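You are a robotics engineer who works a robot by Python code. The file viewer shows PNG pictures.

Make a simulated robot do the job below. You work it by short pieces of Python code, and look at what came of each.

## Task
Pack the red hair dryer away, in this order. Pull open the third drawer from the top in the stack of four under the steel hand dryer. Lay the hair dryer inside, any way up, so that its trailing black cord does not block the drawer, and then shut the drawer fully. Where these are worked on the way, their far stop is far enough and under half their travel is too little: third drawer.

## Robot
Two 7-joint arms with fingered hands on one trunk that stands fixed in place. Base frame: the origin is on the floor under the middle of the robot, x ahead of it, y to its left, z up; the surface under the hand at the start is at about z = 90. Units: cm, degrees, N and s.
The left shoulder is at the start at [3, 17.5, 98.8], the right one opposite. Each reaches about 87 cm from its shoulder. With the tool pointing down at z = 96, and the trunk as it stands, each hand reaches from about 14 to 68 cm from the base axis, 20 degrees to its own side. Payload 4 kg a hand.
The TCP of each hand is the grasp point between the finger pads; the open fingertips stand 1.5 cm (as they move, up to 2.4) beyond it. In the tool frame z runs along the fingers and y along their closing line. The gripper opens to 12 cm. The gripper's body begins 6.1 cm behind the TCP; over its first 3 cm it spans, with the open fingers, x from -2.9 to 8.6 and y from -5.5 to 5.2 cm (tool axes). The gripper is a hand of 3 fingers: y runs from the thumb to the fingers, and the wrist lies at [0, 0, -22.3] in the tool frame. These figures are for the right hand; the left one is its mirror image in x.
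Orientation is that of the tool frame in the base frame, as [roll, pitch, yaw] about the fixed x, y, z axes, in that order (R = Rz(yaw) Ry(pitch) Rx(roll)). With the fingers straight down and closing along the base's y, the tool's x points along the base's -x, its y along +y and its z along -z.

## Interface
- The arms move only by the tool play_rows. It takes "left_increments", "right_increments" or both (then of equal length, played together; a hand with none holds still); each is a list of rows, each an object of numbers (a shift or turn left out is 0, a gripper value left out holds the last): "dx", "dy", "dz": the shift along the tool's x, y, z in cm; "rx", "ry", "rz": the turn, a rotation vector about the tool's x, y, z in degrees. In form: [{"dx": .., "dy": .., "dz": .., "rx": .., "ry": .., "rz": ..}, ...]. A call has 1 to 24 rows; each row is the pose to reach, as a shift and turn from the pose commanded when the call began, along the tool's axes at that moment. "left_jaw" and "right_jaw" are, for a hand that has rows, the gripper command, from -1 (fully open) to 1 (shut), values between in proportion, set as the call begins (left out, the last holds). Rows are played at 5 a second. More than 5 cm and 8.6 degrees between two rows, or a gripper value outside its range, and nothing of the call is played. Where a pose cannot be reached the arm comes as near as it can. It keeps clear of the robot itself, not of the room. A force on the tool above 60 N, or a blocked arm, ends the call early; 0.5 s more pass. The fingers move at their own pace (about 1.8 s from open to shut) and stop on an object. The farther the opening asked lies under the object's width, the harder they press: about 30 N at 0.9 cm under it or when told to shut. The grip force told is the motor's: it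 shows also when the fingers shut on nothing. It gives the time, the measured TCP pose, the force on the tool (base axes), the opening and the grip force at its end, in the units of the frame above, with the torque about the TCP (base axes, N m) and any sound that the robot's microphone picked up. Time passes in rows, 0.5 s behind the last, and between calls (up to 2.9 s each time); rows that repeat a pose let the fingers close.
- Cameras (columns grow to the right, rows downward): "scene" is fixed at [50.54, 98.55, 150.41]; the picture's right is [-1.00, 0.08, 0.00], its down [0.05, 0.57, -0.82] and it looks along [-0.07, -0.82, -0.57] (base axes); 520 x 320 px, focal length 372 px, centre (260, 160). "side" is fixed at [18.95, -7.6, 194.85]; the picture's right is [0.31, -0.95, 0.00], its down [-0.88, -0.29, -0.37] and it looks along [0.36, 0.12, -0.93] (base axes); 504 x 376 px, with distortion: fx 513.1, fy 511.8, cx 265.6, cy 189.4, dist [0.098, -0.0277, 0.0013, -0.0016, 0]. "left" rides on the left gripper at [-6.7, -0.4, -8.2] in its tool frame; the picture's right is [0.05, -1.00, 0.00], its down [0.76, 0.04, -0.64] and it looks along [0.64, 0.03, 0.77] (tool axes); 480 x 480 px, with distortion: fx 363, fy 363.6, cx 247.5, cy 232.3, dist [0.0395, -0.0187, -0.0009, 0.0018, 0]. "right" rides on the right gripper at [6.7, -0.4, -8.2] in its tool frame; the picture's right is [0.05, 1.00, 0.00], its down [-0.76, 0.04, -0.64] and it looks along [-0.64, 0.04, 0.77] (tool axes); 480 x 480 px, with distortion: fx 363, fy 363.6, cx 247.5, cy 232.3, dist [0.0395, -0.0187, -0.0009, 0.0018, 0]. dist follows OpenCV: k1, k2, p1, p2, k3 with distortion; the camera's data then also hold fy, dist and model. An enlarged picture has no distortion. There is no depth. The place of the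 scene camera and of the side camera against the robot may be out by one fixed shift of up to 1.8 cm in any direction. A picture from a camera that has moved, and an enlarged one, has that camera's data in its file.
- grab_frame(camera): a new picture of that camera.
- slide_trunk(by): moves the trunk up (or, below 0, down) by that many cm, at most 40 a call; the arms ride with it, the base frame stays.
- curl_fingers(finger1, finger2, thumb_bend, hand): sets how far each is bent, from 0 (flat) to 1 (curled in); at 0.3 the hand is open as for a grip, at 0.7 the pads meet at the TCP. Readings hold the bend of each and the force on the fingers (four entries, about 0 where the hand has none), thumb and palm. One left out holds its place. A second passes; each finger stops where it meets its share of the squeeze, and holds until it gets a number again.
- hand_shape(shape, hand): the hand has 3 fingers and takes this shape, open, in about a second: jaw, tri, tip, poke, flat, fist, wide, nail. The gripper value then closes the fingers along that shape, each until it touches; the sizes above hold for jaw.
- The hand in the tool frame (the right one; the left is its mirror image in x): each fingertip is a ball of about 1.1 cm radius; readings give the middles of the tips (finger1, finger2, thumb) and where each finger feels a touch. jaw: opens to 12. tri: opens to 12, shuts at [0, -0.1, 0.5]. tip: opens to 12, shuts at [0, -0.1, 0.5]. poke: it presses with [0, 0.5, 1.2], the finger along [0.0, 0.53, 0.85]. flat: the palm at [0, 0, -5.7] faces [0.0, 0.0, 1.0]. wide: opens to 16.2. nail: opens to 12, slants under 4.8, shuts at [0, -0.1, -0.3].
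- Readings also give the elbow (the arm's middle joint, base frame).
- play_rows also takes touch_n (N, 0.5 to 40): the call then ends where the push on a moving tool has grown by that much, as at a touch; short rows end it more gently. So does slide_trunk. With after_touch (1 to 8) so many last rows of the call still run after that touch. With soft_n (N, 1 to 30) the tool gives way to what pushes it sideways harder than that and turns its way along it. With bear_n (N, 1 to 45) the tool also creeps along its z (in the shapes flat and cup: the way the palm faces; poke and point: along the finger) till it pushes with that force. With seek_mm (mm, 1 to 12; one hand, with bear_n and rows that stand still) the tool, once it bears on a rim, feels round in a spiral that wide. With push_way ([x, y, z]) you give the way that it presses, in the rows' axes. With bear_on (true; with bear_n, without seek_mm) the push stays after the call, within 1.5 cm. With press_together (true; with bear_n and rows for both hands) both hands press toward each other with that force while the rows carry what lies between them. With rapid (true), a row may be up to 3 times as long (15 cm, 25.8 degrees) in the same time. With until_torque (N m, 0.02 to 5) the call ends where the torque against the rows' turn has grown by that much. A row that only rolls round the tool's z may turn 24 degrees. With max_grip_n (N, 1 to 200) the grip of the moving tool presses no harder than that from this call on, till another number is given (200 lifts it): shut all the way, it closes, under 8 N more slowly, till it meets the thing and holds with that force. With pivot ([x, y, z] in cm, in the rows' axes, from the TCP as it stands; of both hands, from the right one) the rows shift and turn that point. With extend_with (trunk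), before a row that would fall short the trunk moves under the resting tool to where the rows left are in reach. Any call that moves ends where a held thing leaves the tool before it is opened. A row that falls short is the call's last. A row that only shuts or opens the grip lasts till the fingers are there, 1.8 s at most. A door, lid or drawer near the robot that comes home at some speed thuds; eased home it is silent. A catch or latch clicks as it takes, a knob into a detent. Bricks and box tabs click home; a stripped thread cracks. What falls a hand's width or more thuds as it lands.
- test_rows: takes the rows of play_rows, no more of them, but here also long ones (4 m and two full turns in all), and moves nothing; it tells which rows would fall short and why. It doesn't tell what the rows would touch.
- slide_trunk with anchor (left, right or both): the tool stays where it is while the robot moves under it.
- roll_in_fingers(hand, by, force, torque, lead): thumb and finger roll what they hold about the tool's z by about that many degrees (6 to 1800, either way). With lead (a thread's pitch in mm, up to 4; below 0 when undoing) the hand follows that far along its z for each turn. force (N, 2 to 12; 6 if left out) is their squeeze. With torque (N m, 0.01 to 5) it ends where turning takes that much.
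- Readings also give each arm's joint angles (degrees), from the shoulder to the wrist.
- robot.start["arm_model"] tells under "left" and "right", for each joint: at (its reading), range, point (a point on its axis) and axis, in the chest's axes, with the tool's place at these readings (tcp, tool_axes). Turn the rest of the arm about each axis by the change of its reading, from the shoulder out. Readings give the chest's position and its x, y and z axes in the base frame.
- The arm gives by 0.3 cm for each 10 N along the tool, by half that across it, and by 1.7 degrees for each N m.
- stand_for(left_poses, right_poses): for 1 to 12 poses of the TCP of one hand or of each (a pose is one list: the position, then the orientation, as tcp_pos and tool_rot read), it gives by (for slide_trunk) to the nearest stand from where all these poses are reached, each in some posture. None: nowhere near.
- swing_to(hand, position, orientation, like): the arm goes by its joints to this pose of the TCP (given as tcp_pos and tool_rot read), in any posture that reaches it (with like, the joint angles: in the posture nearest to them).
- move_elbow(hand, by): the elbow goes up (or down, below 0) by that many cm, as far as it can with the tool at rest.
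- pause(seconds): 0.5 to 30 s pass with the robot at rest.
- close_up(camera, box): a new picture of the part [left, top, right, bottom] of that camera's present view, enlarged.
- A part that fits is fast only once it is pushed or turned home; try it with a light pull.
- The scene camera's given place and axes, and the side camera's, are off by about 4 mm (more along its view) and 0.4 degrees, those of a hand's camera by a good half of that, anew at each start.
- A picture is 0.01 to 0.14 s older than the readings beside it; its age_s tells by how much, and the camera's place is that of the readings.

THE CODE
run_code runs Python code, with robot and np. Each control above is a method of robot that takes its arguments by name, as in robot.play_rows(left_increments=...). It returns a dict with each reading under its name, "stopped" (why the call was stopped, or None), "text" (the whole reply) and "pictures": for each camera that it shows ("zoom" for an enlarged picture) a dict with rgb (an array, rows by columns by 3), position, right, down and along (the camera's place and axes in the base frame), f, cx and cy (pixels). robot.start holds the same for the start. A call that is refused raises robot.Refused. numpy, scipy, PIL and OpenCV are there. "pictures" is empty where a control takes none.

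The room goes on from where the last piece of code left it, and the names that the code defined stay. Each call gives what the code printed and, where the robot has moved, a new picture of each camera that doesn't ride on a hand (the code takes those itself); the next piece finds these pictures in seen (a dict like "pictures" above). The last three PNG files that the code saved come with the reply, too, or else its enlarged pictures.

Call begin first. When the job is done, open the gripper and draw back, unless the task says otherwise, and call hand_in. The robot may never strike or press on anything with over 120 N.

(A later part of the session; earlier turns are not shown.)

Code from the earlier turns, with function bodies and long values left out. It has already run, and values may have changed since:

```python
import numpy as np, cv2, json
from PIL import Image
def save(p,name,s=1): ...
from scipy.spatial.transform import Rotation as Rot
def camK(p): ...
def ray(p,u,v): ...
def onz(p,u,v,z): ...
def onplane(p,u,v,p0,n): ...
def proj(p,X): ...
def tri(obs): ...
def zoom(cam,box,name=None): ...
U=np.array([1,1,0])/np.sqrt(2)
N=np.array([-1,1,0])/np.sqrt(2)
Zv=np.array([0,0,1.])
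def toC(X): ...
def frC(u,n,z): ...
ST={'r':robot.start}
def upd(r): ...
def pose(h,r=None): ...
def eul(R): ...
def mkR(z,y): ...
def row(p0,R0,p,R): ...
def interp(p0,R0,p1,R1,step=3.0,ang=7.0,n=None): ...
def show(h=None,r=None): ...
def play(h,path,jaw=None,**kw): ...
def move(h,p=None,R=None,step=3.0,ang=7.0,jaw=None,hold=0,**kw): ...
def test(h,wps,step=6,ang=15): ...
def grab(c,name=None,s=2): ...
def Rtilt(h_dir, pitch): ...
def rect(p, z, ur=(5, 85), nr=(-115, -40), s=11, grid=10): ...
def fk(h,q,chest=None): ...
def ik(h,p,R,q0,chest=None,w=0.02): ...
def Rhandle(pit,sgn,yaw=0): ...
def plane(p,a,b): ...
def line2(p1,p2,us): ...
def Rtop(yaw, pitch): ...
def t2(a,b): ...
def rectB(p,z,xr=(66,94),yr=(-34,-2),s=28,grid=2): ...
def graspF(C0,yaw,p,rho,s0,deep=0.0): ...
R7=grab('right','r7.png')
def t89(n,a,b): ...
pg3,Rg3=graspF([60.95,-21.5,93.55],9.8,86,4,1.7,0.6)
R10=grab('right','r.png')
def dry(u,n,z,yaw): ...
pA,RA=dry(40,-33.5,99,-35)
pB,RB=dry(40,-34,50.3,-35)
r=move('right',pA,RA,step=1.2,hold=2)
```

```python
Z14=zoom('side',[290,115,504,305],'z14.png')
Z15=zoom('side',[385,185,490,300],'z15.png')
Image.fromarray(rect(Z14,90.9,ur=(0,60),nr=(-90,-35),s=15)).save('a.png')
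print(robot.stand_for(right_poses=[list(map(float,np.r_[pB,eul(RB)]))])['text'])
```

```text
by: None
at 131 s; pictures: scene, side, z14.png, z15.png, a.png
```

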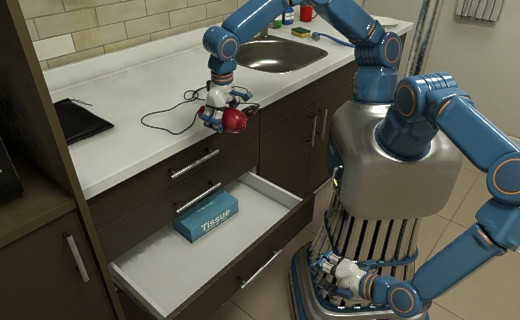

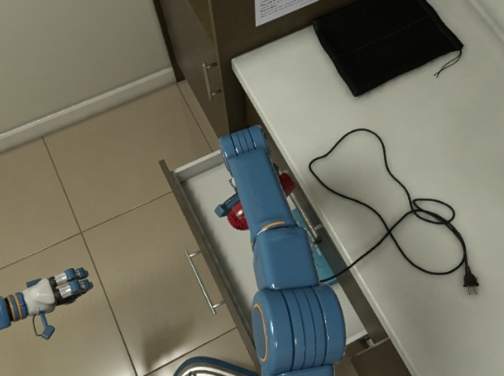

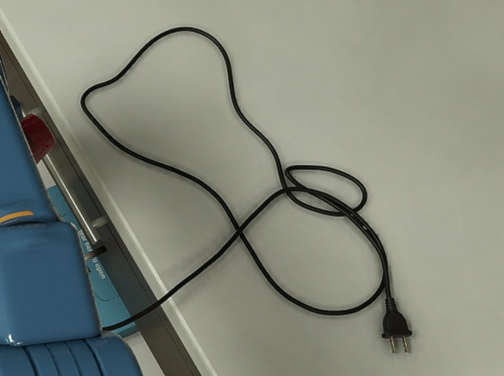

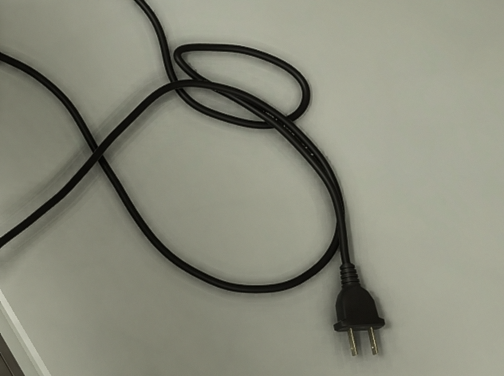

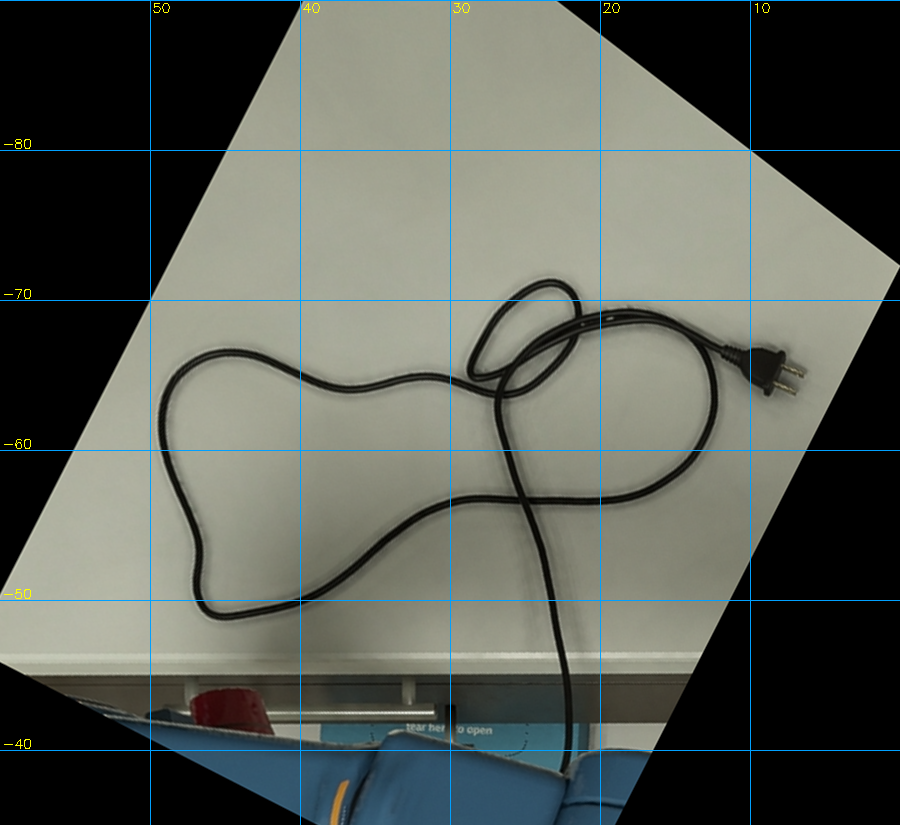

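```python
q0=ST['r']['right_joint angles']
for ch in (94,98,103):
    q=q0
    for z in (80,65,50.3):
        p,R=dry(40,-34,z,-35);q,e=ik('right',p,R,q,chest=ch)
    print(ch,q,round(e,2),toC(fk('right',q,ch)[2][[3,5]]))
for u in (28,34,40,46):
    for yaw in (-35,-10,20):
        p,R=dry(u,-34,50.3,yaw)
        print(u,yaw,robot.stand_for(right_poses=[list(map(float,np.r_[p,eul(R)]))])['text'])
test('right',[dry(40,-34,z,-35) for z in (80,70,60,50.3)])
```

```text
94 [-21.09  90.87 -10.39  58.62 -21.51  40.84 -17.22] 0.04 [[ 20.42 -28.04  94.13]
 [ 41.5  -33.88  72.27]]
98 [-19.12  97.75 -10.41  50.95 -21.62  41.2  -17.93] 0.08 [[ 20.28 -27.73  93.97]
 [ 41.46 -33.86  72.28]]
103 [-15.99 108.3  -10.22  36.63 -21.54  44.16 -19.99] 0.19 [[ 19.19 -26.8   92.73]
 [ 41.35 -33.82  72.33]]
28 -35 by: -10.0
28 -10 by: -10.0
28 20 by: -10.0
34 -35 by: -10.0
34 -10 by: -10.0
34 20 by: -10.0
40 -35 by: None
40 -10 by: None
40 20 by: -10.0
46 -35 by: None
46 -10 by: None
46 20 by: None
right hand would fall short: row 4 (row 4: joint 2 at its end (1 is at the shoulder); short by 5.0 cm and 0.0 degrees; the last pose is in reach with the trunk moved by -15.0 cm; with extend_with the robot looks for a place from which the rows are in reach)
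right fingertips at the last pose, as now bent (base frame): [[54.5, 7.6, 49.1], [57.0, 5.7, 49.5], [51.1, 0.0, 50.0]]
at 131 s; pictures: scene, side
```

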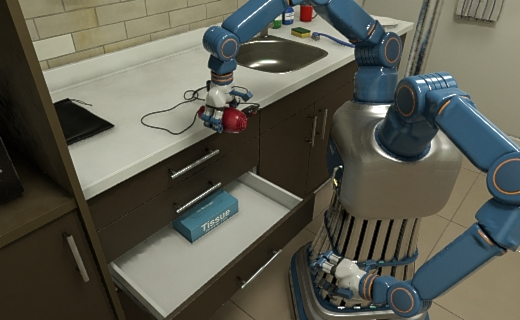

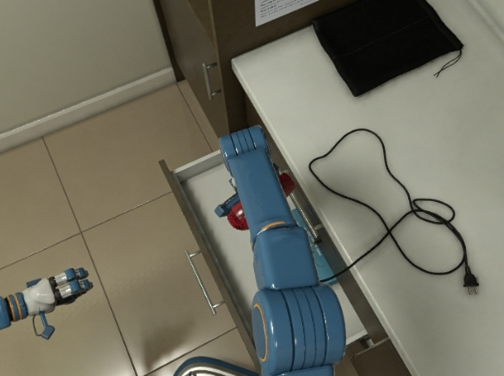

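```python
p,R=pose('left')
Rup=mkR(-N*np.cos(np.radians(15))+Zv*np.sin(np.radians(15)),Zv)@Rot.from_euler('z',65,degrees=True).as_matrix()
test('left',[([38,42,92],Rup)])
```

```text
every row is in reach
left fingertips at the last pose, as now bent (base frame): [[36.2, 39.5, 92.0], [36.5, 40.9, 94.6], [40.3, 43.5, 91.0]]
at 131 s; pictures: scene, side
```

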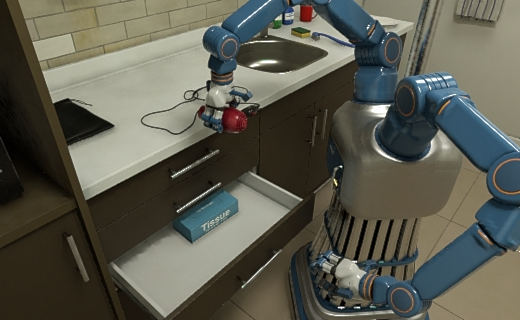

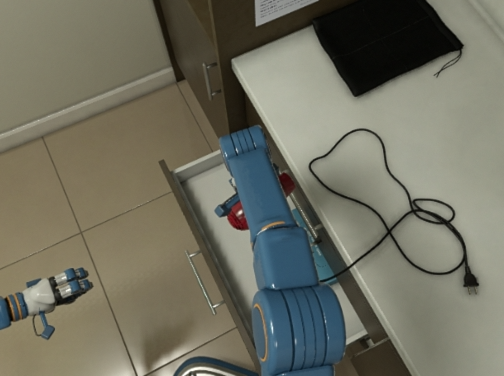

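```python
r=move('left',[38,42,92],Rup,jaw=-1,hold=3);show('left')
L4=grab('left','l.png');print(L4['position'],L4['along'])
```

```text
left p [38.16 42.   92.08] C [56.68  2.72 92.08] rot [57.7, -61.3, 74.0] F [0.5, 0.3, -0.5] M [0.02, 0.02, 0.03] w 11.9 g 0.0 
   q [109.8, 101.5, 86.9, 89.2, -9.7, 67.0, -172.8] elb [-4.63, 44.99, 93.17] ff [0.1, 0.0, 0.0, 0.0, 0.1, 0.1]
   t 133.9 chest z 110.61 stopped: None ["left joints allow a turn about the tool's z of: [10.0, -360.0]"]
[31.82 44.72 83.92] [ 0.58 -0.25  0.77]
at 134 s; pictures: scene, side, l.png
```

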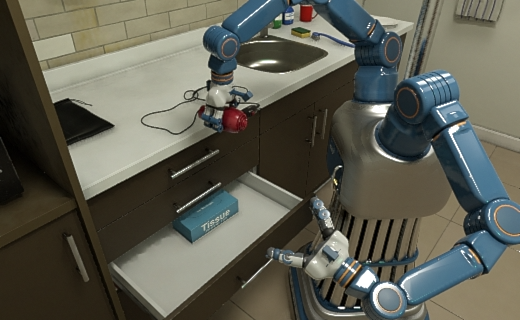

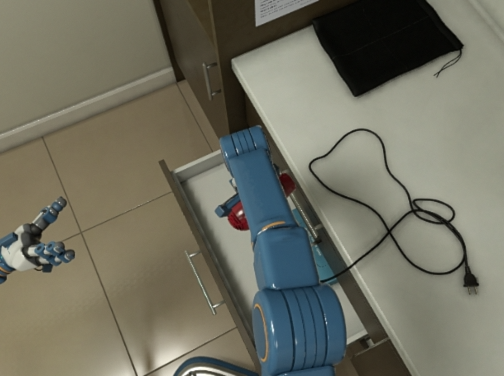

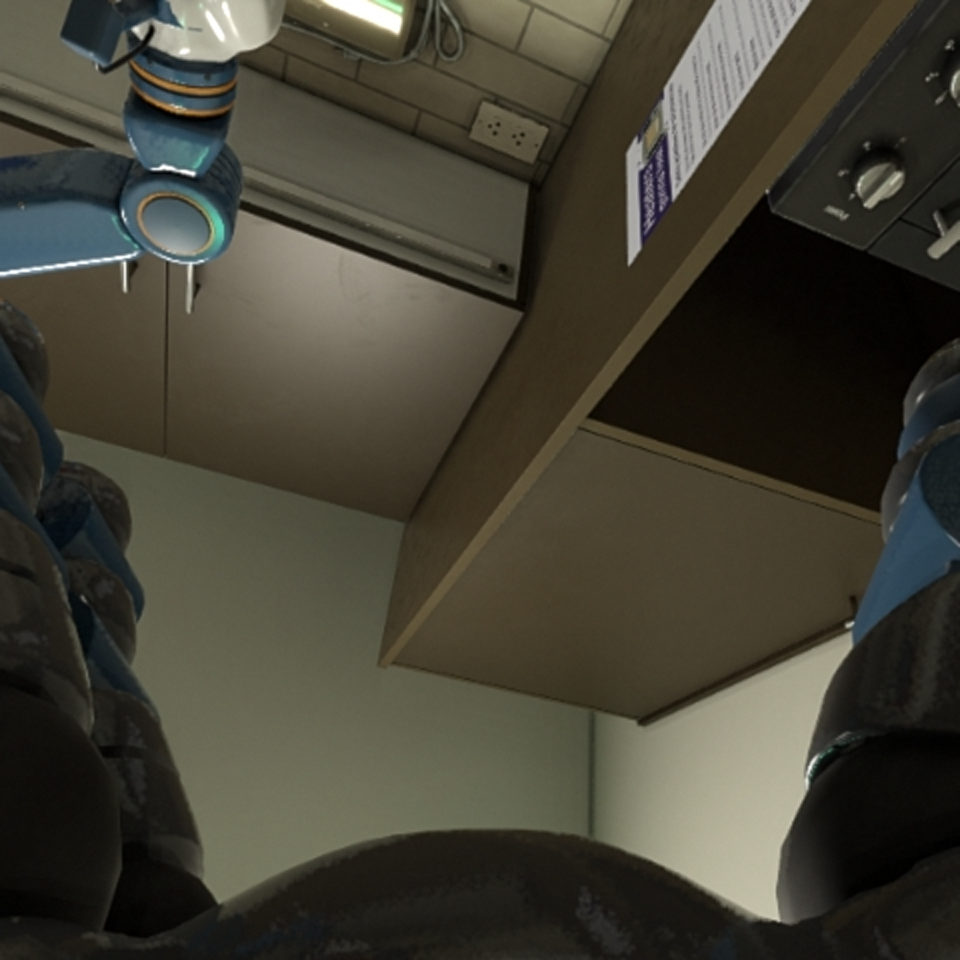

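```python
for nm,uv in [('wallcab bottom front',(523,313)),('wallcab top front',(405,521)),('tall top front',(381,665)),('wallcab bottom back',(532,185))]:
    print(nm,toC(onplane(L4,uv[0]/2,uv[1]/2,frC(79.5,0,0),U)))
T=onplane(L4,381/2,665/2,frC(79.5,0,0),U)
B=onz(L4,640/2,722/2,T[2]);print('tall top far',toC(B))
for uv in [(592,715),(592,835)]: print('ceiling edge',toC(onplane(L4,uv[0]/2,uv[1]/2,B,U)))
W=onplane(L4,523/2,313/2,frC(79.5,0,0),U)
for uv in [(190,312),(126,290),(166,457)]: print('handle',toC(onplane(L4,uv[0]/2,uv[1]/2,W+3*N,N)))
```

```text
wallcab bottom front [ 79.5  -80.33 160.81]
wallcab top front [ 79.5  -80.25 233.61]
tall top front [ 79.5  -42.84 228.1 ]
wallcab bottom back [  79.5  -120.08  163.88]
tall top far [139.18 -43.41 228.1 ]
ceiling edge [139.18 -50.87 251.48]
ceiling edge [139.18 -23.47 250.7 ]
handle [ 28.88 -77.33 182.55]
handle [ 18.9  -77.33 182.34]
handle [ 25.45 -77.33 229.64]
at 134 s; pictures: none, as the robot has not moved
```

```python
def Rleft(yaw,pitch):
    # left hand, camera on top
    a=np.radians(yaw);return Rtilt([np.cos(a),np.sin(a),0],pitch)
r=move('left',[36,38,90],Rhandle(5,1))
test('left',[([34,30,92],Rleft(-45,0))])
r=move('left',[34,30,92],Rleft(-45,0),hold=2);show('left')
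pC,RC=dry(36,-51,108,0)
test('right',[(pC,RC)])
r=move('right',pC,RC,step=1.0,hold=2);show('right')
Z14=zoom('side',[290,115,504,305],'z14.png')
L5=grab('left','l.png')
```

```text
every row is in reach
left fingertips at the last pose, as now bent (base frame): [[39.4, 34.4, 93.5], [39.4, 34.5, 90.5], [29.1, 24.5, 92.0]]
left p [34.   29.8  91.98] C [45.11 -2.97 91.98] rot [-143.5, 89.9, 171.7] F [1.0, -0.1, 0.1] M [-0.02, 0.01, -0.01] w 11.9 g 0.0 
   q [108.6, 62.4, 52.4, 123.1, 35.6, 46.5, -64.3] elb [-3.95, 50.21, 113.09] ff [0.0, 0.1, 0.0, 0.1, 0.1, 0.0]
   t 139.3 chest z 110.61 stopped: None ["left joints allow a turn about the tool's z of: [180.0, -260.0]"]
every row is in reach
right fingertips at the last pose, as now bent (base frame): [[61.8, -6.5, 106.8], [64.9, -6.7, 107.1], [63.3, -14.7, 107.7]]
right p [ 63.2  -10.58 107.6 ] C [ 37.21 -52.17 107.6 ] rot [-176.4, 3.9, -179.8] F [0.7, 0.9, -3.7] M [0.1, -0.03, 0.0] w 5.9 g 28.1 
   q [-13.9, 55.6, -0.4, 42.3, -23.7, 84.4, -74.2] elb [31.52, -16.37, 127.99] ff [13.4, 13.5, 0.0, 0.1, 27.0, 0.1]
   t 143.8 chest z 110.61 stopped: None ["right joints allow a turn about the tool's z of: [260.0, -100.0]"]
at 144 s; pictures: scene, side, z14.png, l.png
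```

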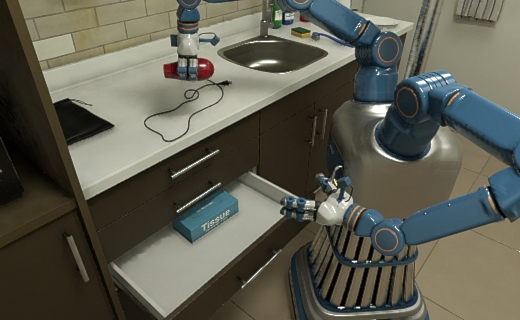

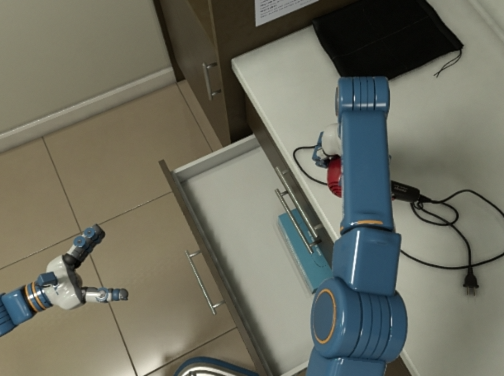

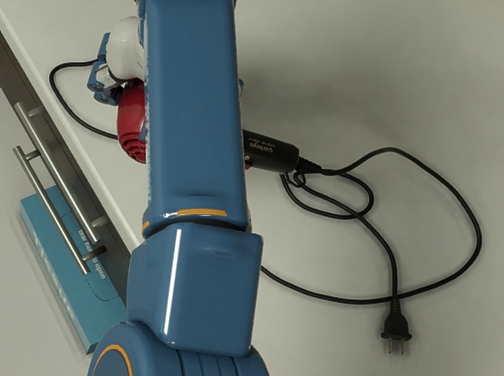

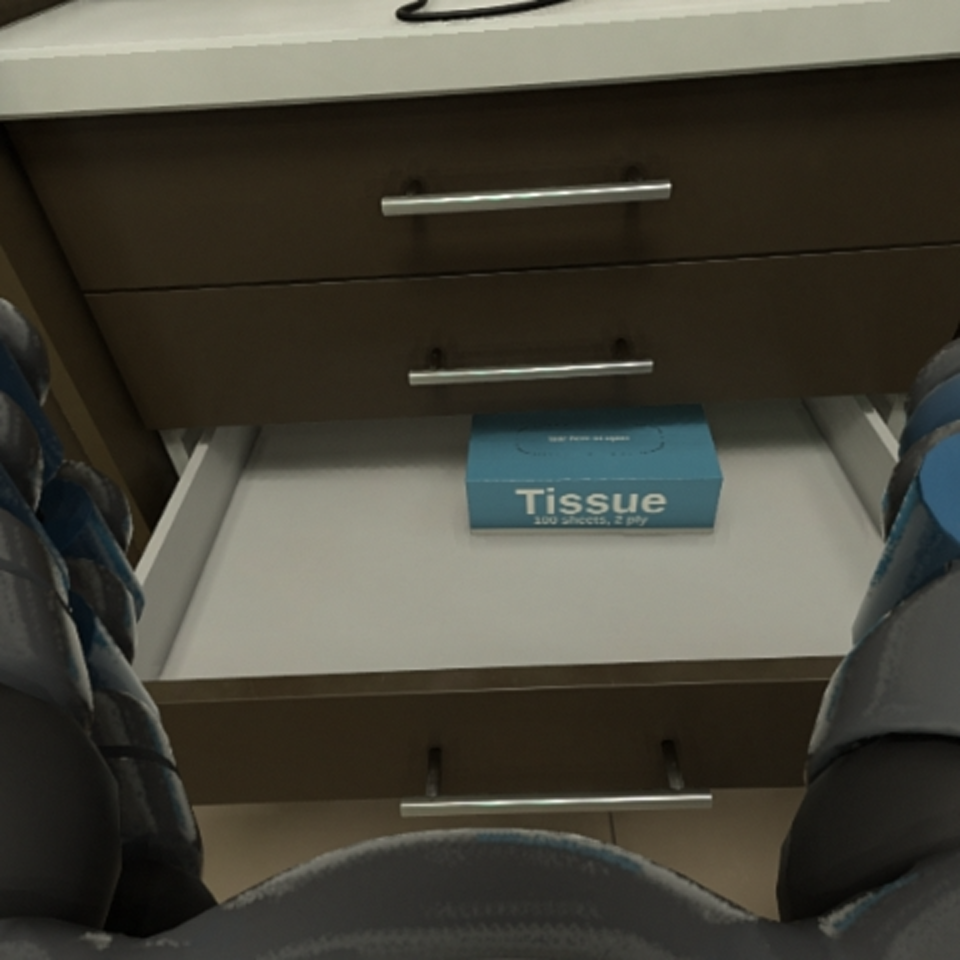

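```python
pC,RC=dry(35,-54,108,0)
r=move('right',pC,RC,step=1.0)
r=upd(robot.slide_trunk(by=20));r=upd(robot.pause(seconds=1));show()
L5=grab('left','l.png')
```

```text
left p [ 33.96  29.76 111.93] C [ 45.06  -2.97 111.93] rot [144.1, 89.8, 99.0] F [0.1, -0.1, 0.2] M [-0.02, -0.02, 0.0] w 11.9 g 0.1 
   q [108.6, 62.4, 52.5, 123.1, 35.6, 46.6, -64.4] elb [-3.92, 50.07, 133.13] ff [0.0, 0.1, 0.0, 0.1, 0.0, 0.0]
right p [ 64.72 -13.42 127.71] C [ 36.27 -55.25 127.71] rot [-175.9, 3.8, -179.4] F [-0.7, 0.3, -4.4] M [0.11, 0.01, 0.0] w 5.9 g 28.2 
   q [-11.7, 59.3, -1.1, 33.0, -23.6, 88.6, -79.2] elb [32.96, -16.79, 145.67] ff [13.5, 13.4, 0.0, 0.0, 27.4, 0.1]
   t 149.0 chest z 130.54 stopped: None []
at 149 s; pictures: scene, side, l.png
```

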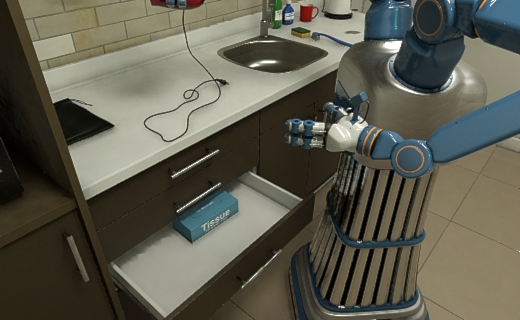

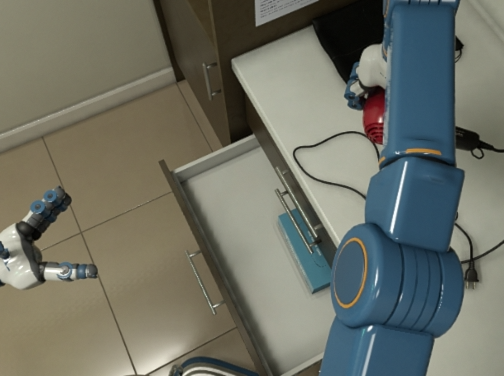

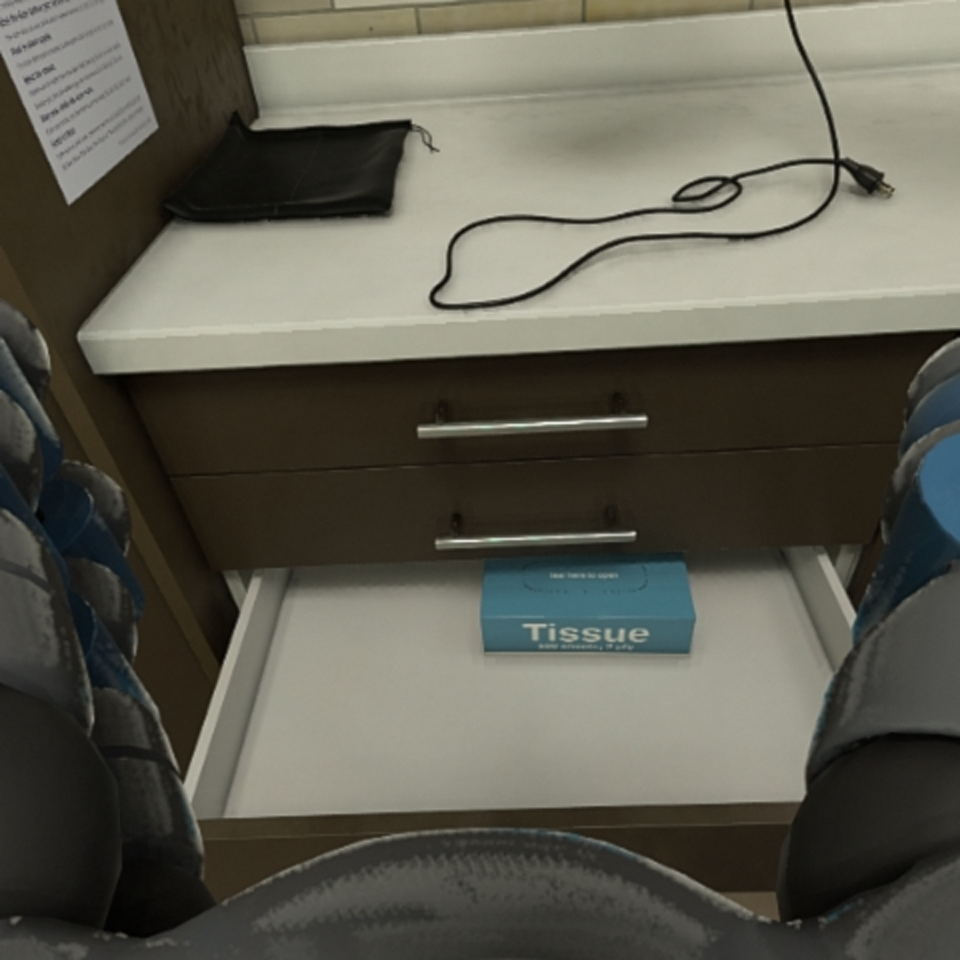

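```python
p,R=pose('right')
# dryer points in tool frame
pn,Rn=graspF([0,0,0],0,86,4,1.7,0.6)
def intool(X): return Rn.T@(np.array(X,float)-pn)
DP={'C':intool([0,0,0]),'nozzle':intool([9.4,0,0]),'rear':intool([-5.6,0,0]),'E':intool([-1.2,-15.5,-2.2]),'hend':intool([-1.2,-13,-1.8])}
def dpts(p,R): return {k:toC(p+R@v) for k,v in DP.items()}
def Rr(yaw,pitch):
    a=np.radians(yaw);return Rtilt([np.cos(a),np.sin(a),0],pitch)
r=upd(robot.slide_trunk(by=12))
wps=[(frC(36,-52,155),Rr(3,50)),(frC(36,-51,172),Rr(5,15)),(frC(36,-50,190),Rr(5,-20))]
q=ST['r']['right_joint angles']
for p,R in wps:
    q,e=ik('right',p,R,q);print(q,round(e,2),'elbow',toC(fk('right',q)[2][3]),dpts(p,R))
test('right',wps)
```

```text
[-19.06  23.88  -0.53  78.64 -34.9   47.33 -64.51] 0.18 elbow [ -2.39 -29.18 171.77] {'C': array([ 34.88, -50.99, 154.15]), 'nozzle': array([ 40.53, -56.08, 159.68]), 'rear': array([ 31.52, -47.96, 150.86]), 'E': array([ 25.35, -63.01, 150.8 ]), 'hend': array([ 26.75, -60.95, 151.26])}
[-27.71  10.85  -4.09  86.86 -67.19  25.08 -37.78] 0.23 elbow [ -8.87 -25.66 174.24] {'C': array([ 35.43, -50.52, 170.44]), 'nozzle': array([ 37.77, -52.49, 179.33]), 'rear': array([ 34.03, -49.35, 165.15]), 'E': array([ 27.66, -63.99, 168.24]), 'hend': array([ 28.83, -61.75, 168.43])}
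[ -18.7    13.03   11.54   76.39 -133.88   24.15   17.56] 0.43 elbow [ -7.92 -26.61 173.83] {'C': array([ 36.21, -50.18, 188.3 ]), 'nozzle': array([ 34.23, -48.51, 197.33]), 'rear': array([ 37.4 , -51.17, 182.91]), 'E': array([ 29.04, -64.14, 188.05]), 'hend': array([ 30.2 , -61.9 , 187.89])}
every row is in reach
right fingertips at the last pose, as now bent (base frame): [[61.3, -5.5, 188.8], [60.3, -5.9, 191.7], [61.4, -13.8, 190.2]]
at 151 s; pictures: scene, side
```

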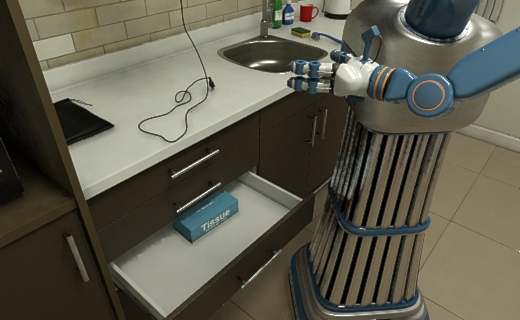

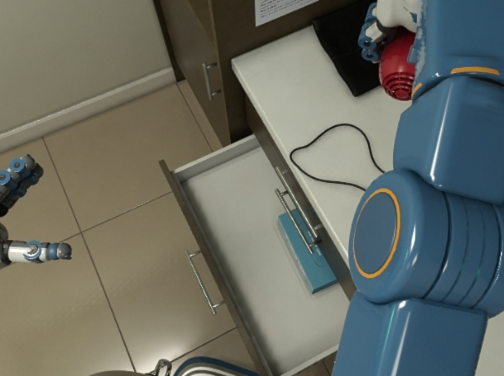

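```python
r=move('right',frC(36,-52,155),Rr(3,55),step=1.2,ang=3);show('right')
r=move('right',frC(36,-51,172),Rr(5,28),step=1.2,ang=3,hold=4);show('right')
L5=grab('left','l.png')
```

```text
right p [ 62.19 -11.41 155.3 ] C [ 35.91 -52.04 155.3 ] rot [180.0, 34.9, -177.1] F [-0.1, 0.2, -4.9] M [0.18, 0.02, 0.02] w 5.9 g 28.4 
   q [-19.4, 26.4, -0.9, 72.4, -30.7, 54.7, -68.5] elb [20.04, -21.3, 171.48] ff [13.7, 13.0, 0.1, 0.0, 27.4, 0.1]
   t 154.2 chest z 142.59 stopped: None ["right joints allow a turn about the tool's z of: [290.0, -110.0]"]
right p [ 61.65 -10.46 171.79] C [ 36.2  -50.99 171.79] rot [-179.8, 62.0, -174.7] F [1.0, -0.2, -4.7] M [0.21, 0.03, -0.01] w 5.9 g 28.3 
   q [-26.6, 16.1, -1.3, 72.4, -42.8, 41.9, -62.2] elb [14.04, -22.91, 173.79] ff [13.8, 13.6, 0.0, 0.0, 27.5, 0.1]
   t 157.9 chest z 142.59 stopped: None ["right joints allow a turn about the tool's z of: [290.0, -110.0]"]
at 158 s; pictures: scene, side, l.png
```

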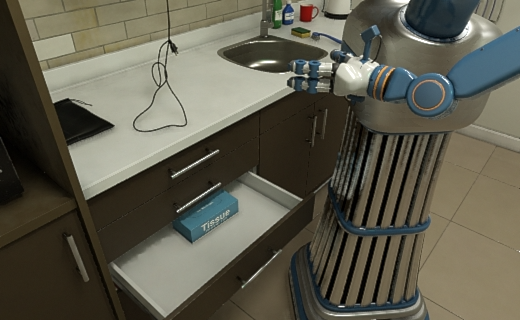

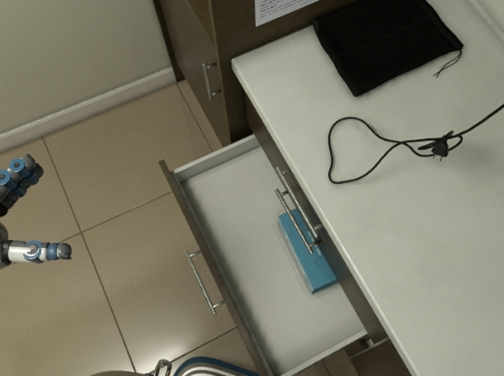

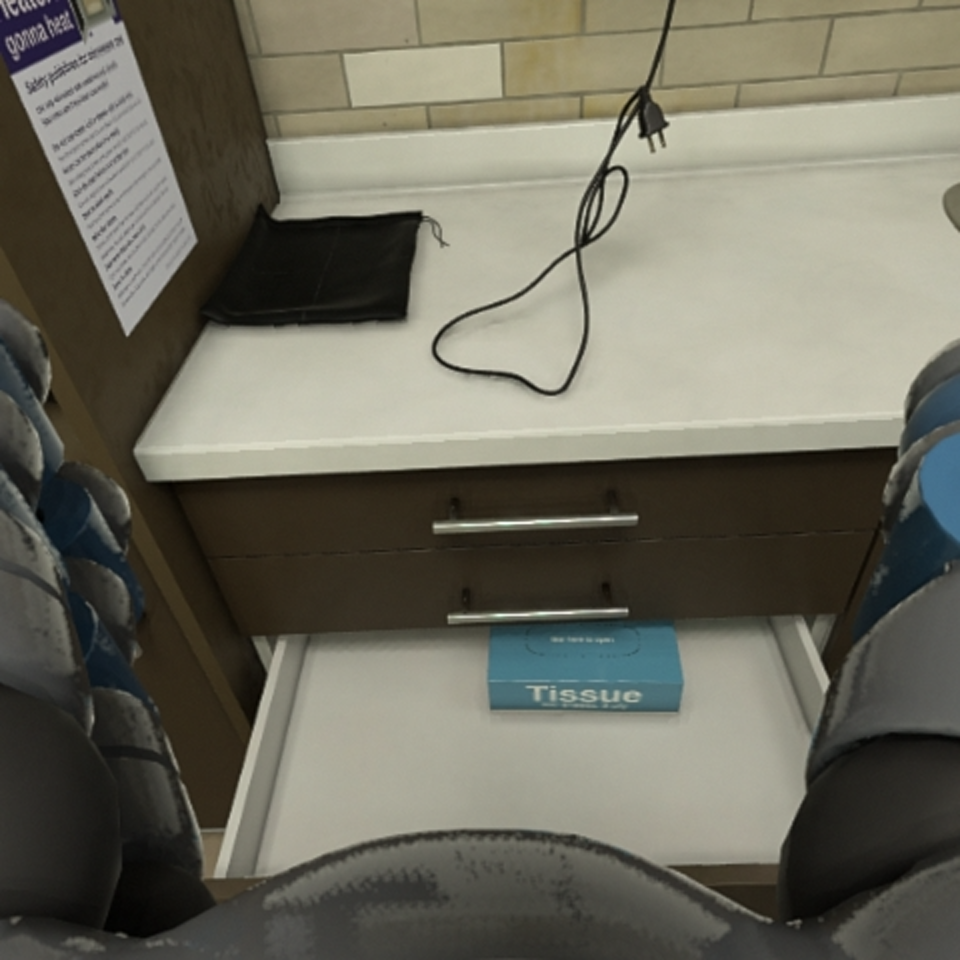

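```python
Z16=zoom('left',[270,10,370,130],'z16.png')
Z17=zoom('scene',[135,20,205,100],'z17.png')
Z18=zoom('side',[390,110,480,180],'z18.png')
print('plug',toC(tri([(L5,652/2,118/2),(seen['scene'],174,48),(seen['side'],440,148)])[0]))
print('cross',toC(tri([(L5,580/2,246/2),(seen['side'],402,142)])[0]))
```

```text
plug [ 31.32 -66.02 110.85]
cross [ 38.31 -65.92  99.63]
at 158 s; pictures: z16.png, z17.png, z18.png
```

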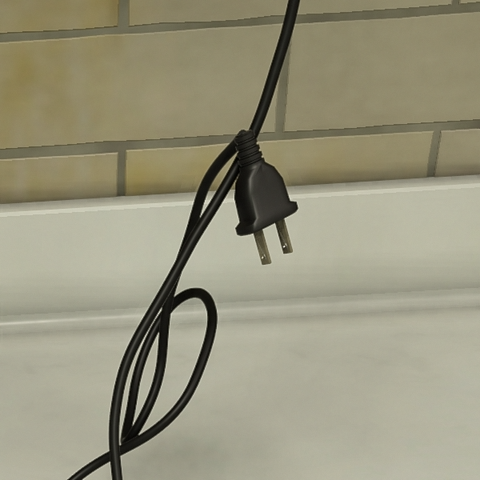

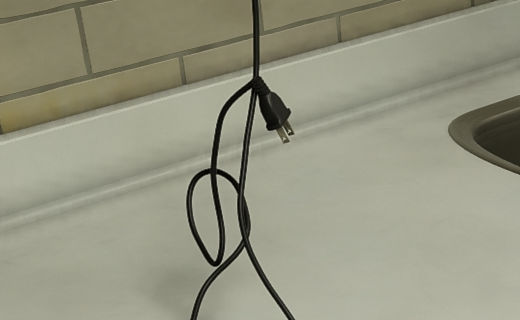

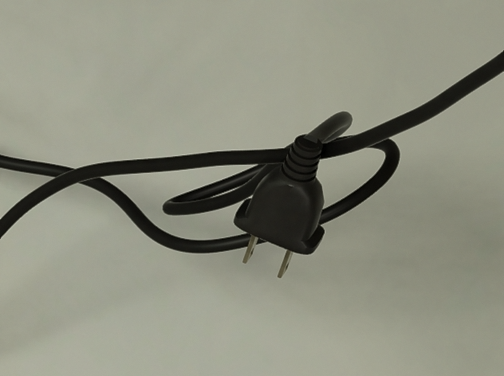

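```python
def t3(n,a,b,c):
    X,e=tri([(Z16,*a),(Z17,*b),(Z18,*c)]);print(n,toC(X),e);return X
neck=t3('neck',(246,135),(258,80),(307,143))
body=t3('body',(262,198),(274,108),(287,200))
pr1=t3('prong1',(266,262),(285,142),(247,261))
pr2=t3('prong2',(288,251),(292,134),(283,276))
ax=(pr1+pr2)/2-neck;print('axis',toC(ax/np.linalg.norm(ax)),np.linalg.norm(ax),'width dir',toC(pr1-pr2))
# correct the fixed cameras' shift: put the point on the hand camera's ray
o,rr=ray(Z16,262,198);bodyc=o+rr*((body-o)@rr);print('on left ray',toC(bodyc))
RL=Rleft(-33,22)
test('left',[(bodyc-25*RL[:,2],RL),(bodyc-10*RL[:,2],RL),(bodyc,RL)])
```

```text
neck [ 32.14 -66.72 113.35] [0.27, 0.15, 0.2]
body [ 31.31 -66.28 110.89] [0.3, 0.22, 0.15]
prong1 [ 30.98 -65.51 108.16] [0.31, 0.22, 0.43]
prong2 [ 29.85 -66.08 108.42] [0.36, 0.17, 0.39]
axis [-0.32  0.17 -0.93] 5.42922533603198 width dir [ 1.14  0.57 -0.27]
on left ray [ 31.57 -66.28 110.74]
every row is in reach
left fingertips at the last pose, as now bent (base frame): [[73.6, -19.3, 112.1], [72.7, -18.6, 109.3], [65.1, -30.8, 110.8]]
at 158 s; pictures: scene, side
```

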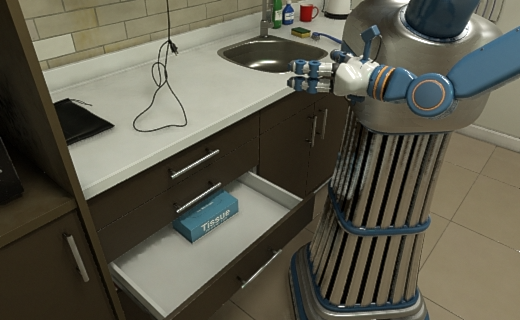

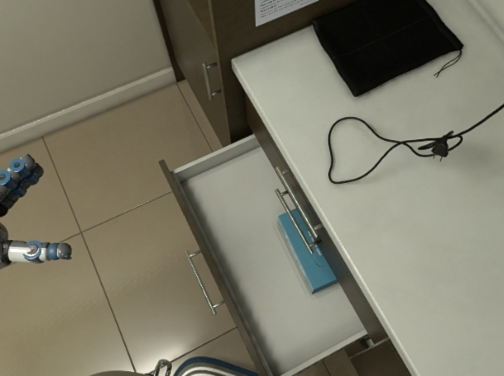

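```python
r=move('left',bodyc-25*RL[:,2],RL,step=2.5,jaw=-0.1)
r=move('left',bodyc-10*RL[:,2],RL,step=1.5,hold=3);show('left')
L6=grab('left','l.png')
print(proj(L6,[neck,bodyc,pr1,pr2])*2)
```

```text
left p [ 61.29 -19.45 114.55] C [ 29.59 -57.09 114.55] rot [179.9, 67.7, 146.6] F [-0.2, 0.3, -0.3] M [-0.01, 0.03, 0.01] w 6.6 g 0.0 
   q [17.1, 104.1, 57.5, 84.7, 0.2, -43.0, -4.4] elb [34.34, 20.24, 131.23] ff [0.0, 0.0, 0.0, 0.1, 0.0, 0.0]
   t 166.2 chest z 142.69 stopped: None ["left joints allow a turn about the tool's z of: [330.0, -200.0]"]
[[462.68  88.73]
 [490.78 198.44]
 [511.36 294.23]
 [555.2  276.03]]
at 166 s; pictures: scene, side, l.png
```

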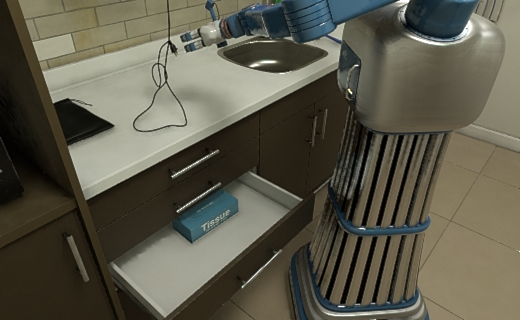

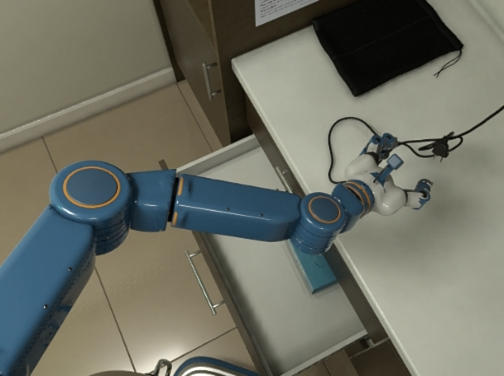

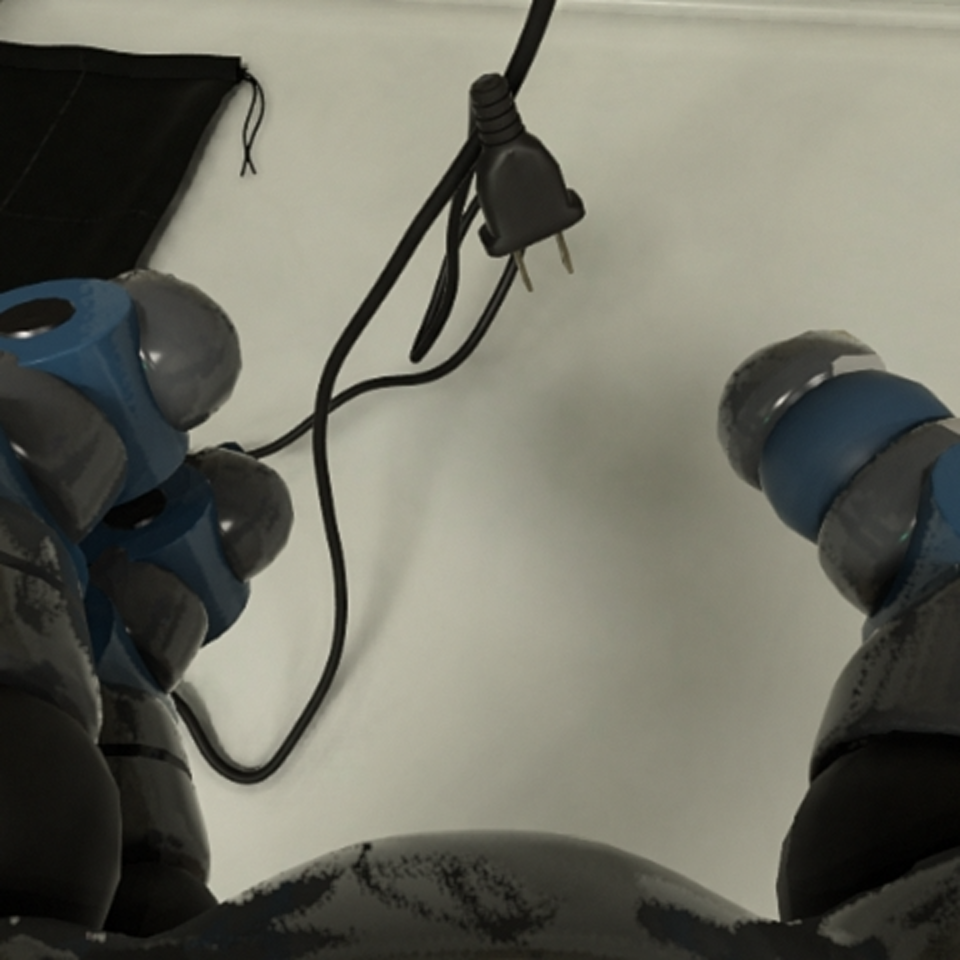

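```python
def t2b(n,a,b,c):
    X,e=tri([(Z16,*a),(L6,b[0]/2,b[1]/2)]);X2,e2=tri([(Z16,*a),(L6,b[0]/2,b[1]/2),(Z18,*c)]);print(n,toC(X),e,toC(X2),e2);return X
neck=t2b('neck',(246,135),(489,85),(307,143))
body=t2b('body',(262,198),(522,190),(287,200))
pr1=t2b('prong1',(266,262),(530,289),(247,261))
pr2=t2b('prong2',(288,251),(571,272),(283,276))
p,R=pose('left');print('in tool',[R.T@(X-p) for X in (neck,body,pr1,pr2)])
tgt=0.75*body+0.25*neck
r=move('left',tgt-4*RL[:,2]+0.3*RL[:,1],RL,step=1.0,hold=3);show('left')
L7=grab('left','l.png')
print(proj(L7,[neck,body,pr1,pr2])*2)
```

```text
neck [ 32.   -67.95 112.82] [0.26, 0.26] [ 32.   -67.03 113.14] [0.36, 0.39, 0.22]
body [ 31.15 -67.35 110.31] [0.25, 0.25] [ 31.2  -66.65 110.6 ] [0.29, 0.37, 0.2]
prong1 [ 30.85 -66.28 107.78] [0.32, 0.32] [ 30.81 -65.68 107.99] [0.46, 0.34, 0.34]
prong2 [ 29.76 -66.79 108.07] [0.32, 0.32] [ 29.72 -66.28 108.24] [0.46, 0.3, 0.31]
in tool [array([-2.62,  0.16, 10.95]), array([-0.01, -0.55, 11.2 ]), array([ 2.75, -0.63, 11.13]), array([ 2.38, -1.8 , 11.28])]
left p [ 66.74 -23.2  112.44] C [ 30.79 -63.6  112.44] rot [-179.3, 68.3, 147.8] F [0.0, -0.9, -0.7] M [0.02, -0.02, -0.01] w 6.6 g 0.0 
   q [4.2, 107.5, 56.3, 59.8, 0.2, -30.6, 2.1] elb [34.36, 12.97, 131.67] ff [0.1, 0.0, 0.1, 0.0, 0.0, 0.1]
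   t 168.4 chest z 142.5 stopped: None ["left joints allow a turn about the tool's z of: [330.0, -190.0]"]
[[474.83 216.88]
 [519.35 342.01]
 [525.96 453.23]
 [579.08 433.76]]
at 168 s; pictures: scene, side, l.png
```

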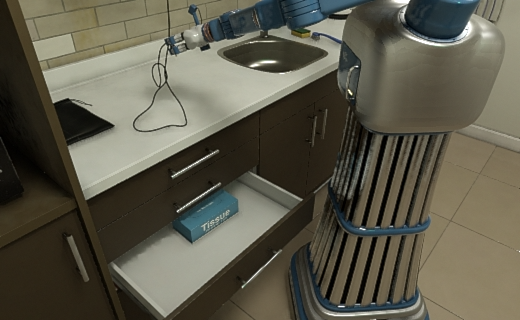

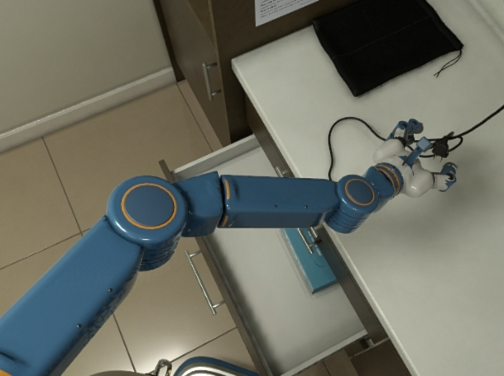

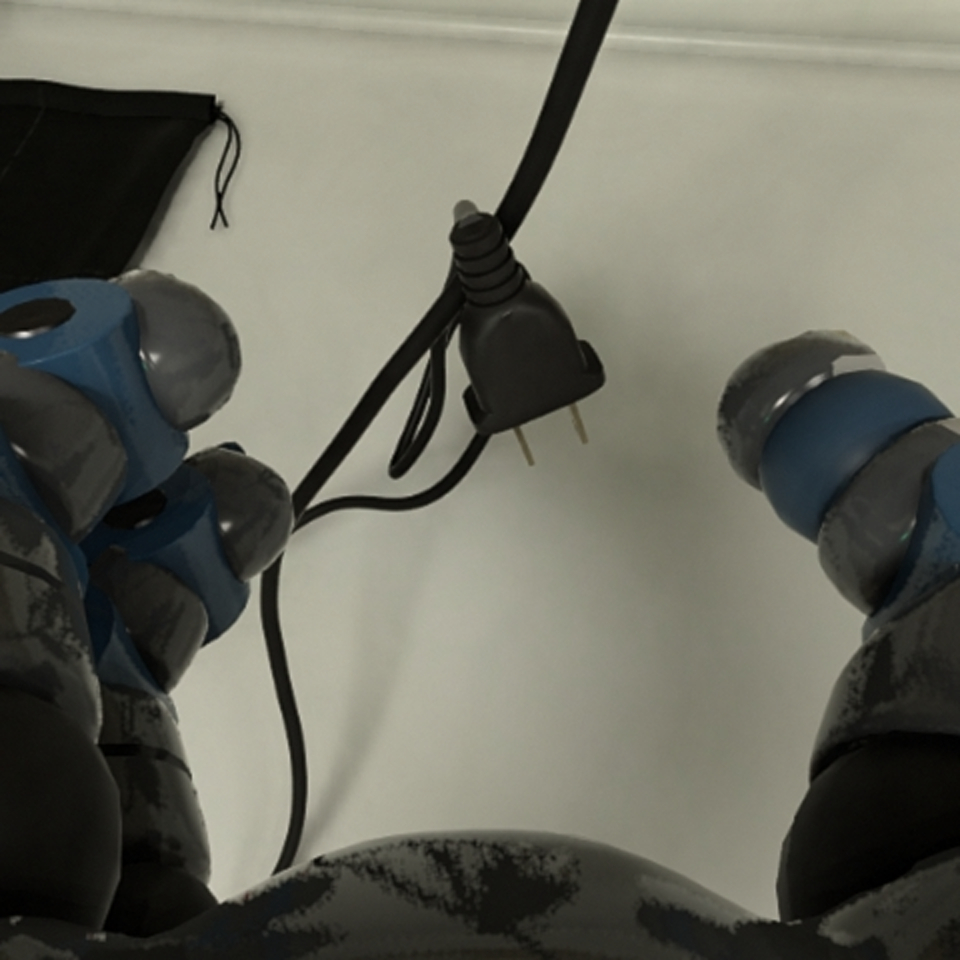

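```python
def t3b(n,a,b,c):
    X,e=tri([(Z16,*a),(L6,b[0]/2,b[1]/2),(L7,c[0]/2,c[1]/2)]);X2,e2=tri([(L6,b[0]/2,b[1]/2),(L7,c[0]/2,c[1]/2)]);print(n,toC(X),e,toC(X2),e2);return X2
neck=t3b('neck',(246,135),(489,85),(475,228))
body=t3b('body',(262,198),(522,190),(524,355))
pr1=t3b('prong1',(266,262),(530,289),(532,463))
pr2=t3b('prong2',(288,251),(571,272),(584,441))
p,R=pose('left');print('in tool',[R.T@(X-p) for X in (neck,body,pr1,pr2)])
tgt=0.85*body+0.15*neck+0.1*RL[:,2]+0.3*RL[:,1]
r=move('left',tgt,RL,step=0.6,hold=3);show('left')
L8=grab('left','l.png')
Z18=zoom('side',[390,110,480,180],'z18.png')
Z17=zoom('scene',[135,10,225,90],'z17.png')
```

```text
neck [ 31.98 -67.78 112.85] [0.3, 0.23, 0.09] [ 31.87 -67.79 112.73] [0.09, 0.09]
body [ 31.11 -67.15 110.36] [0.32, 0.19, 0.14] [ 30.93 -66.92 110.51] [0.05, 0.05]
prong1 [ 30.8  -66.13 107.83] [0.39, 0.25, 0.15] [ 30.62 -66.08 107.77] [0.06, 0.06]
prong2 [ 29.72 -66.68 108.11] [0.38, 0.27, 0.11] [ 29.56 -66.79 107.84] [0.08, 0.08]
in tool [array([-1.87,  0.18,  3.91]), array([ 0.59, -0.55,  3.76]), array([ 3.45, -0.67,  3.95]), array([ 3.22, -1.85,  4.36])]
left p [ 69.79 -25.49 110.48] C [ 31.32 -67.37 110.48] rot [179.6, 67.8, 146.7] F [0.0, 0.1, 0.6] M [-0.02, -0.03, 0.01] w 6.6 g 0.1 
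   q [-7.0, 113.4, 58.0, 35.1, 0.7, -18.1, 3.6] elb [32.09, 5.98, 130.58] ff [0.1, 0.1, 0.0, 0.1, 0.0, 0.0]
   t 170.5 chest z 142.5 stopped: None ["left joints allow a turn about the tool's z of: [320.0, -180.0]"]
at 171 s; pictures: scene, side, l.png, z18.png, z17.png
```

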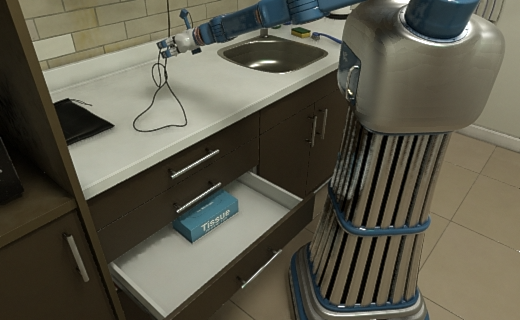

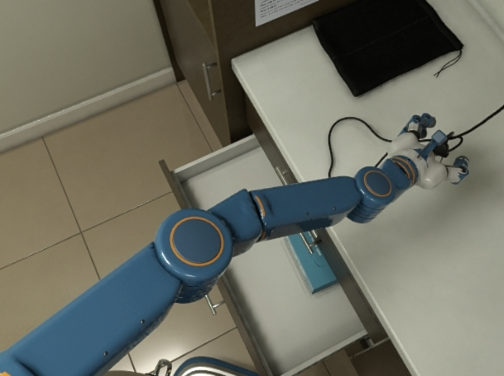

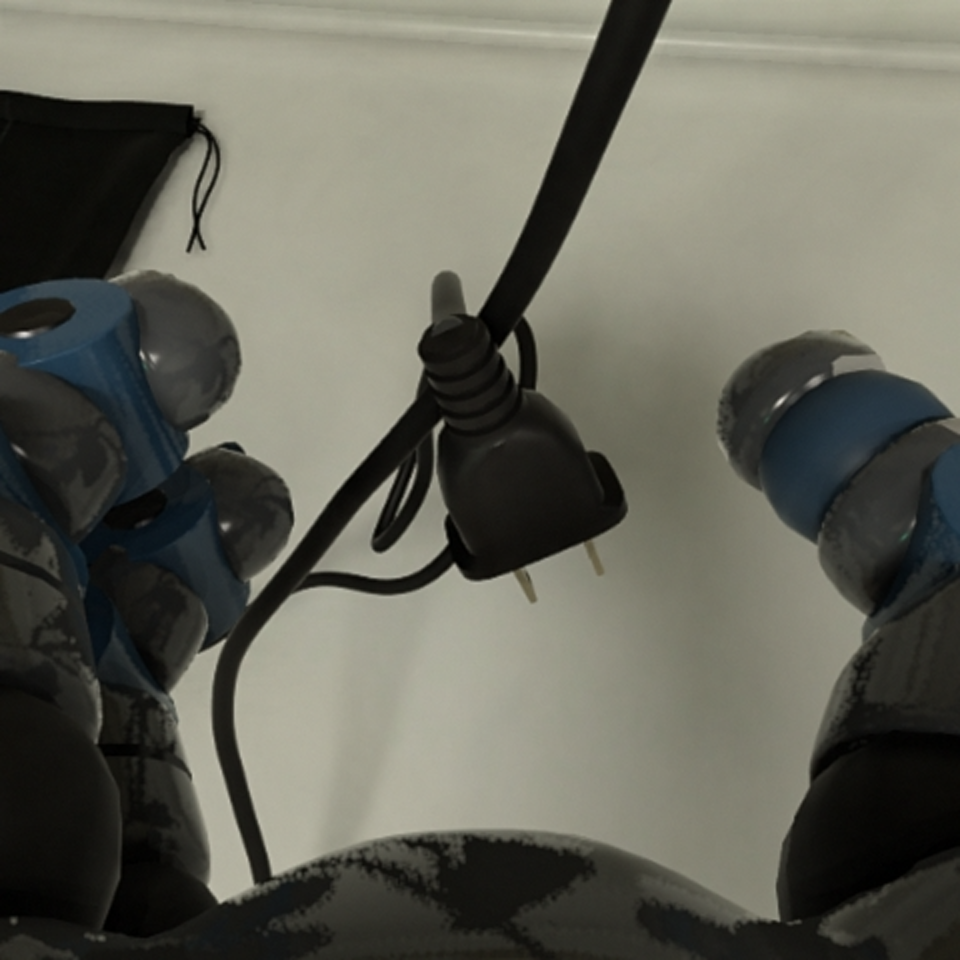

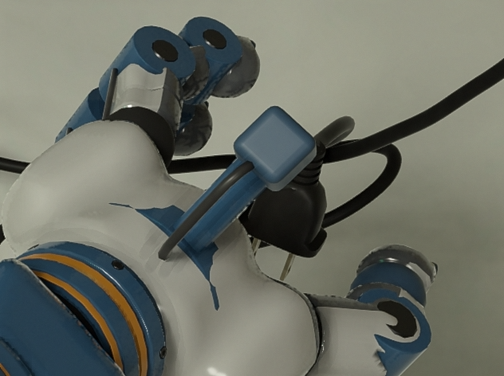

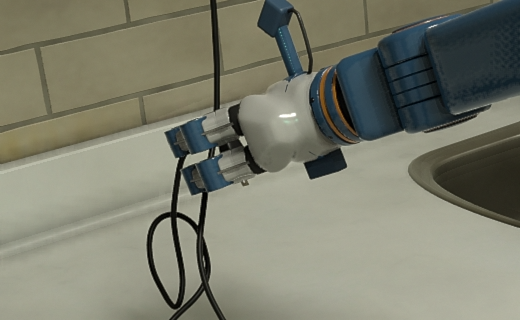

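```python
p,R=pose('left')
r=move('left',p,R,jaw=1,hold=12,max_grip_n=14);show('left');print(r['left_fingertips'])
L8=grab('left','l.png')
Z18=zoom('side',[390,110,480,180],'z18.png')
Z17=zoom('scene',[135,10,225,90],'z17.png')
```

```text
left p [ 69.8 -25.5 110.5] C [ 31.32 -67.39 110.5 ] rot [179.5, 67.9, 146.7] F [0.5, -0.8, 0.0] M [-0.03, 0.01, -0.03] w 0.4 g 6.0 
   q [-7.0, 113.4, 58.0, 35.1, 0.7, -18.2, 3.6] elb [32.09, 5.84, 130.55] ff [0.0, 0.2, 0.0, 0.0, 0.2, 0.0]
   t 175.1 chest z 142.5 stopped: None ["left joints allow a turn about the tool's z of: [320.0, -180.0]"]
[[-1.52, 0.3, 0.37], [1.64, 1.54, 0.36], [-0.05, -1.67, 0.38]]
at 175 s; pictures: scene, side, l.png, z18.png, z17.png
```

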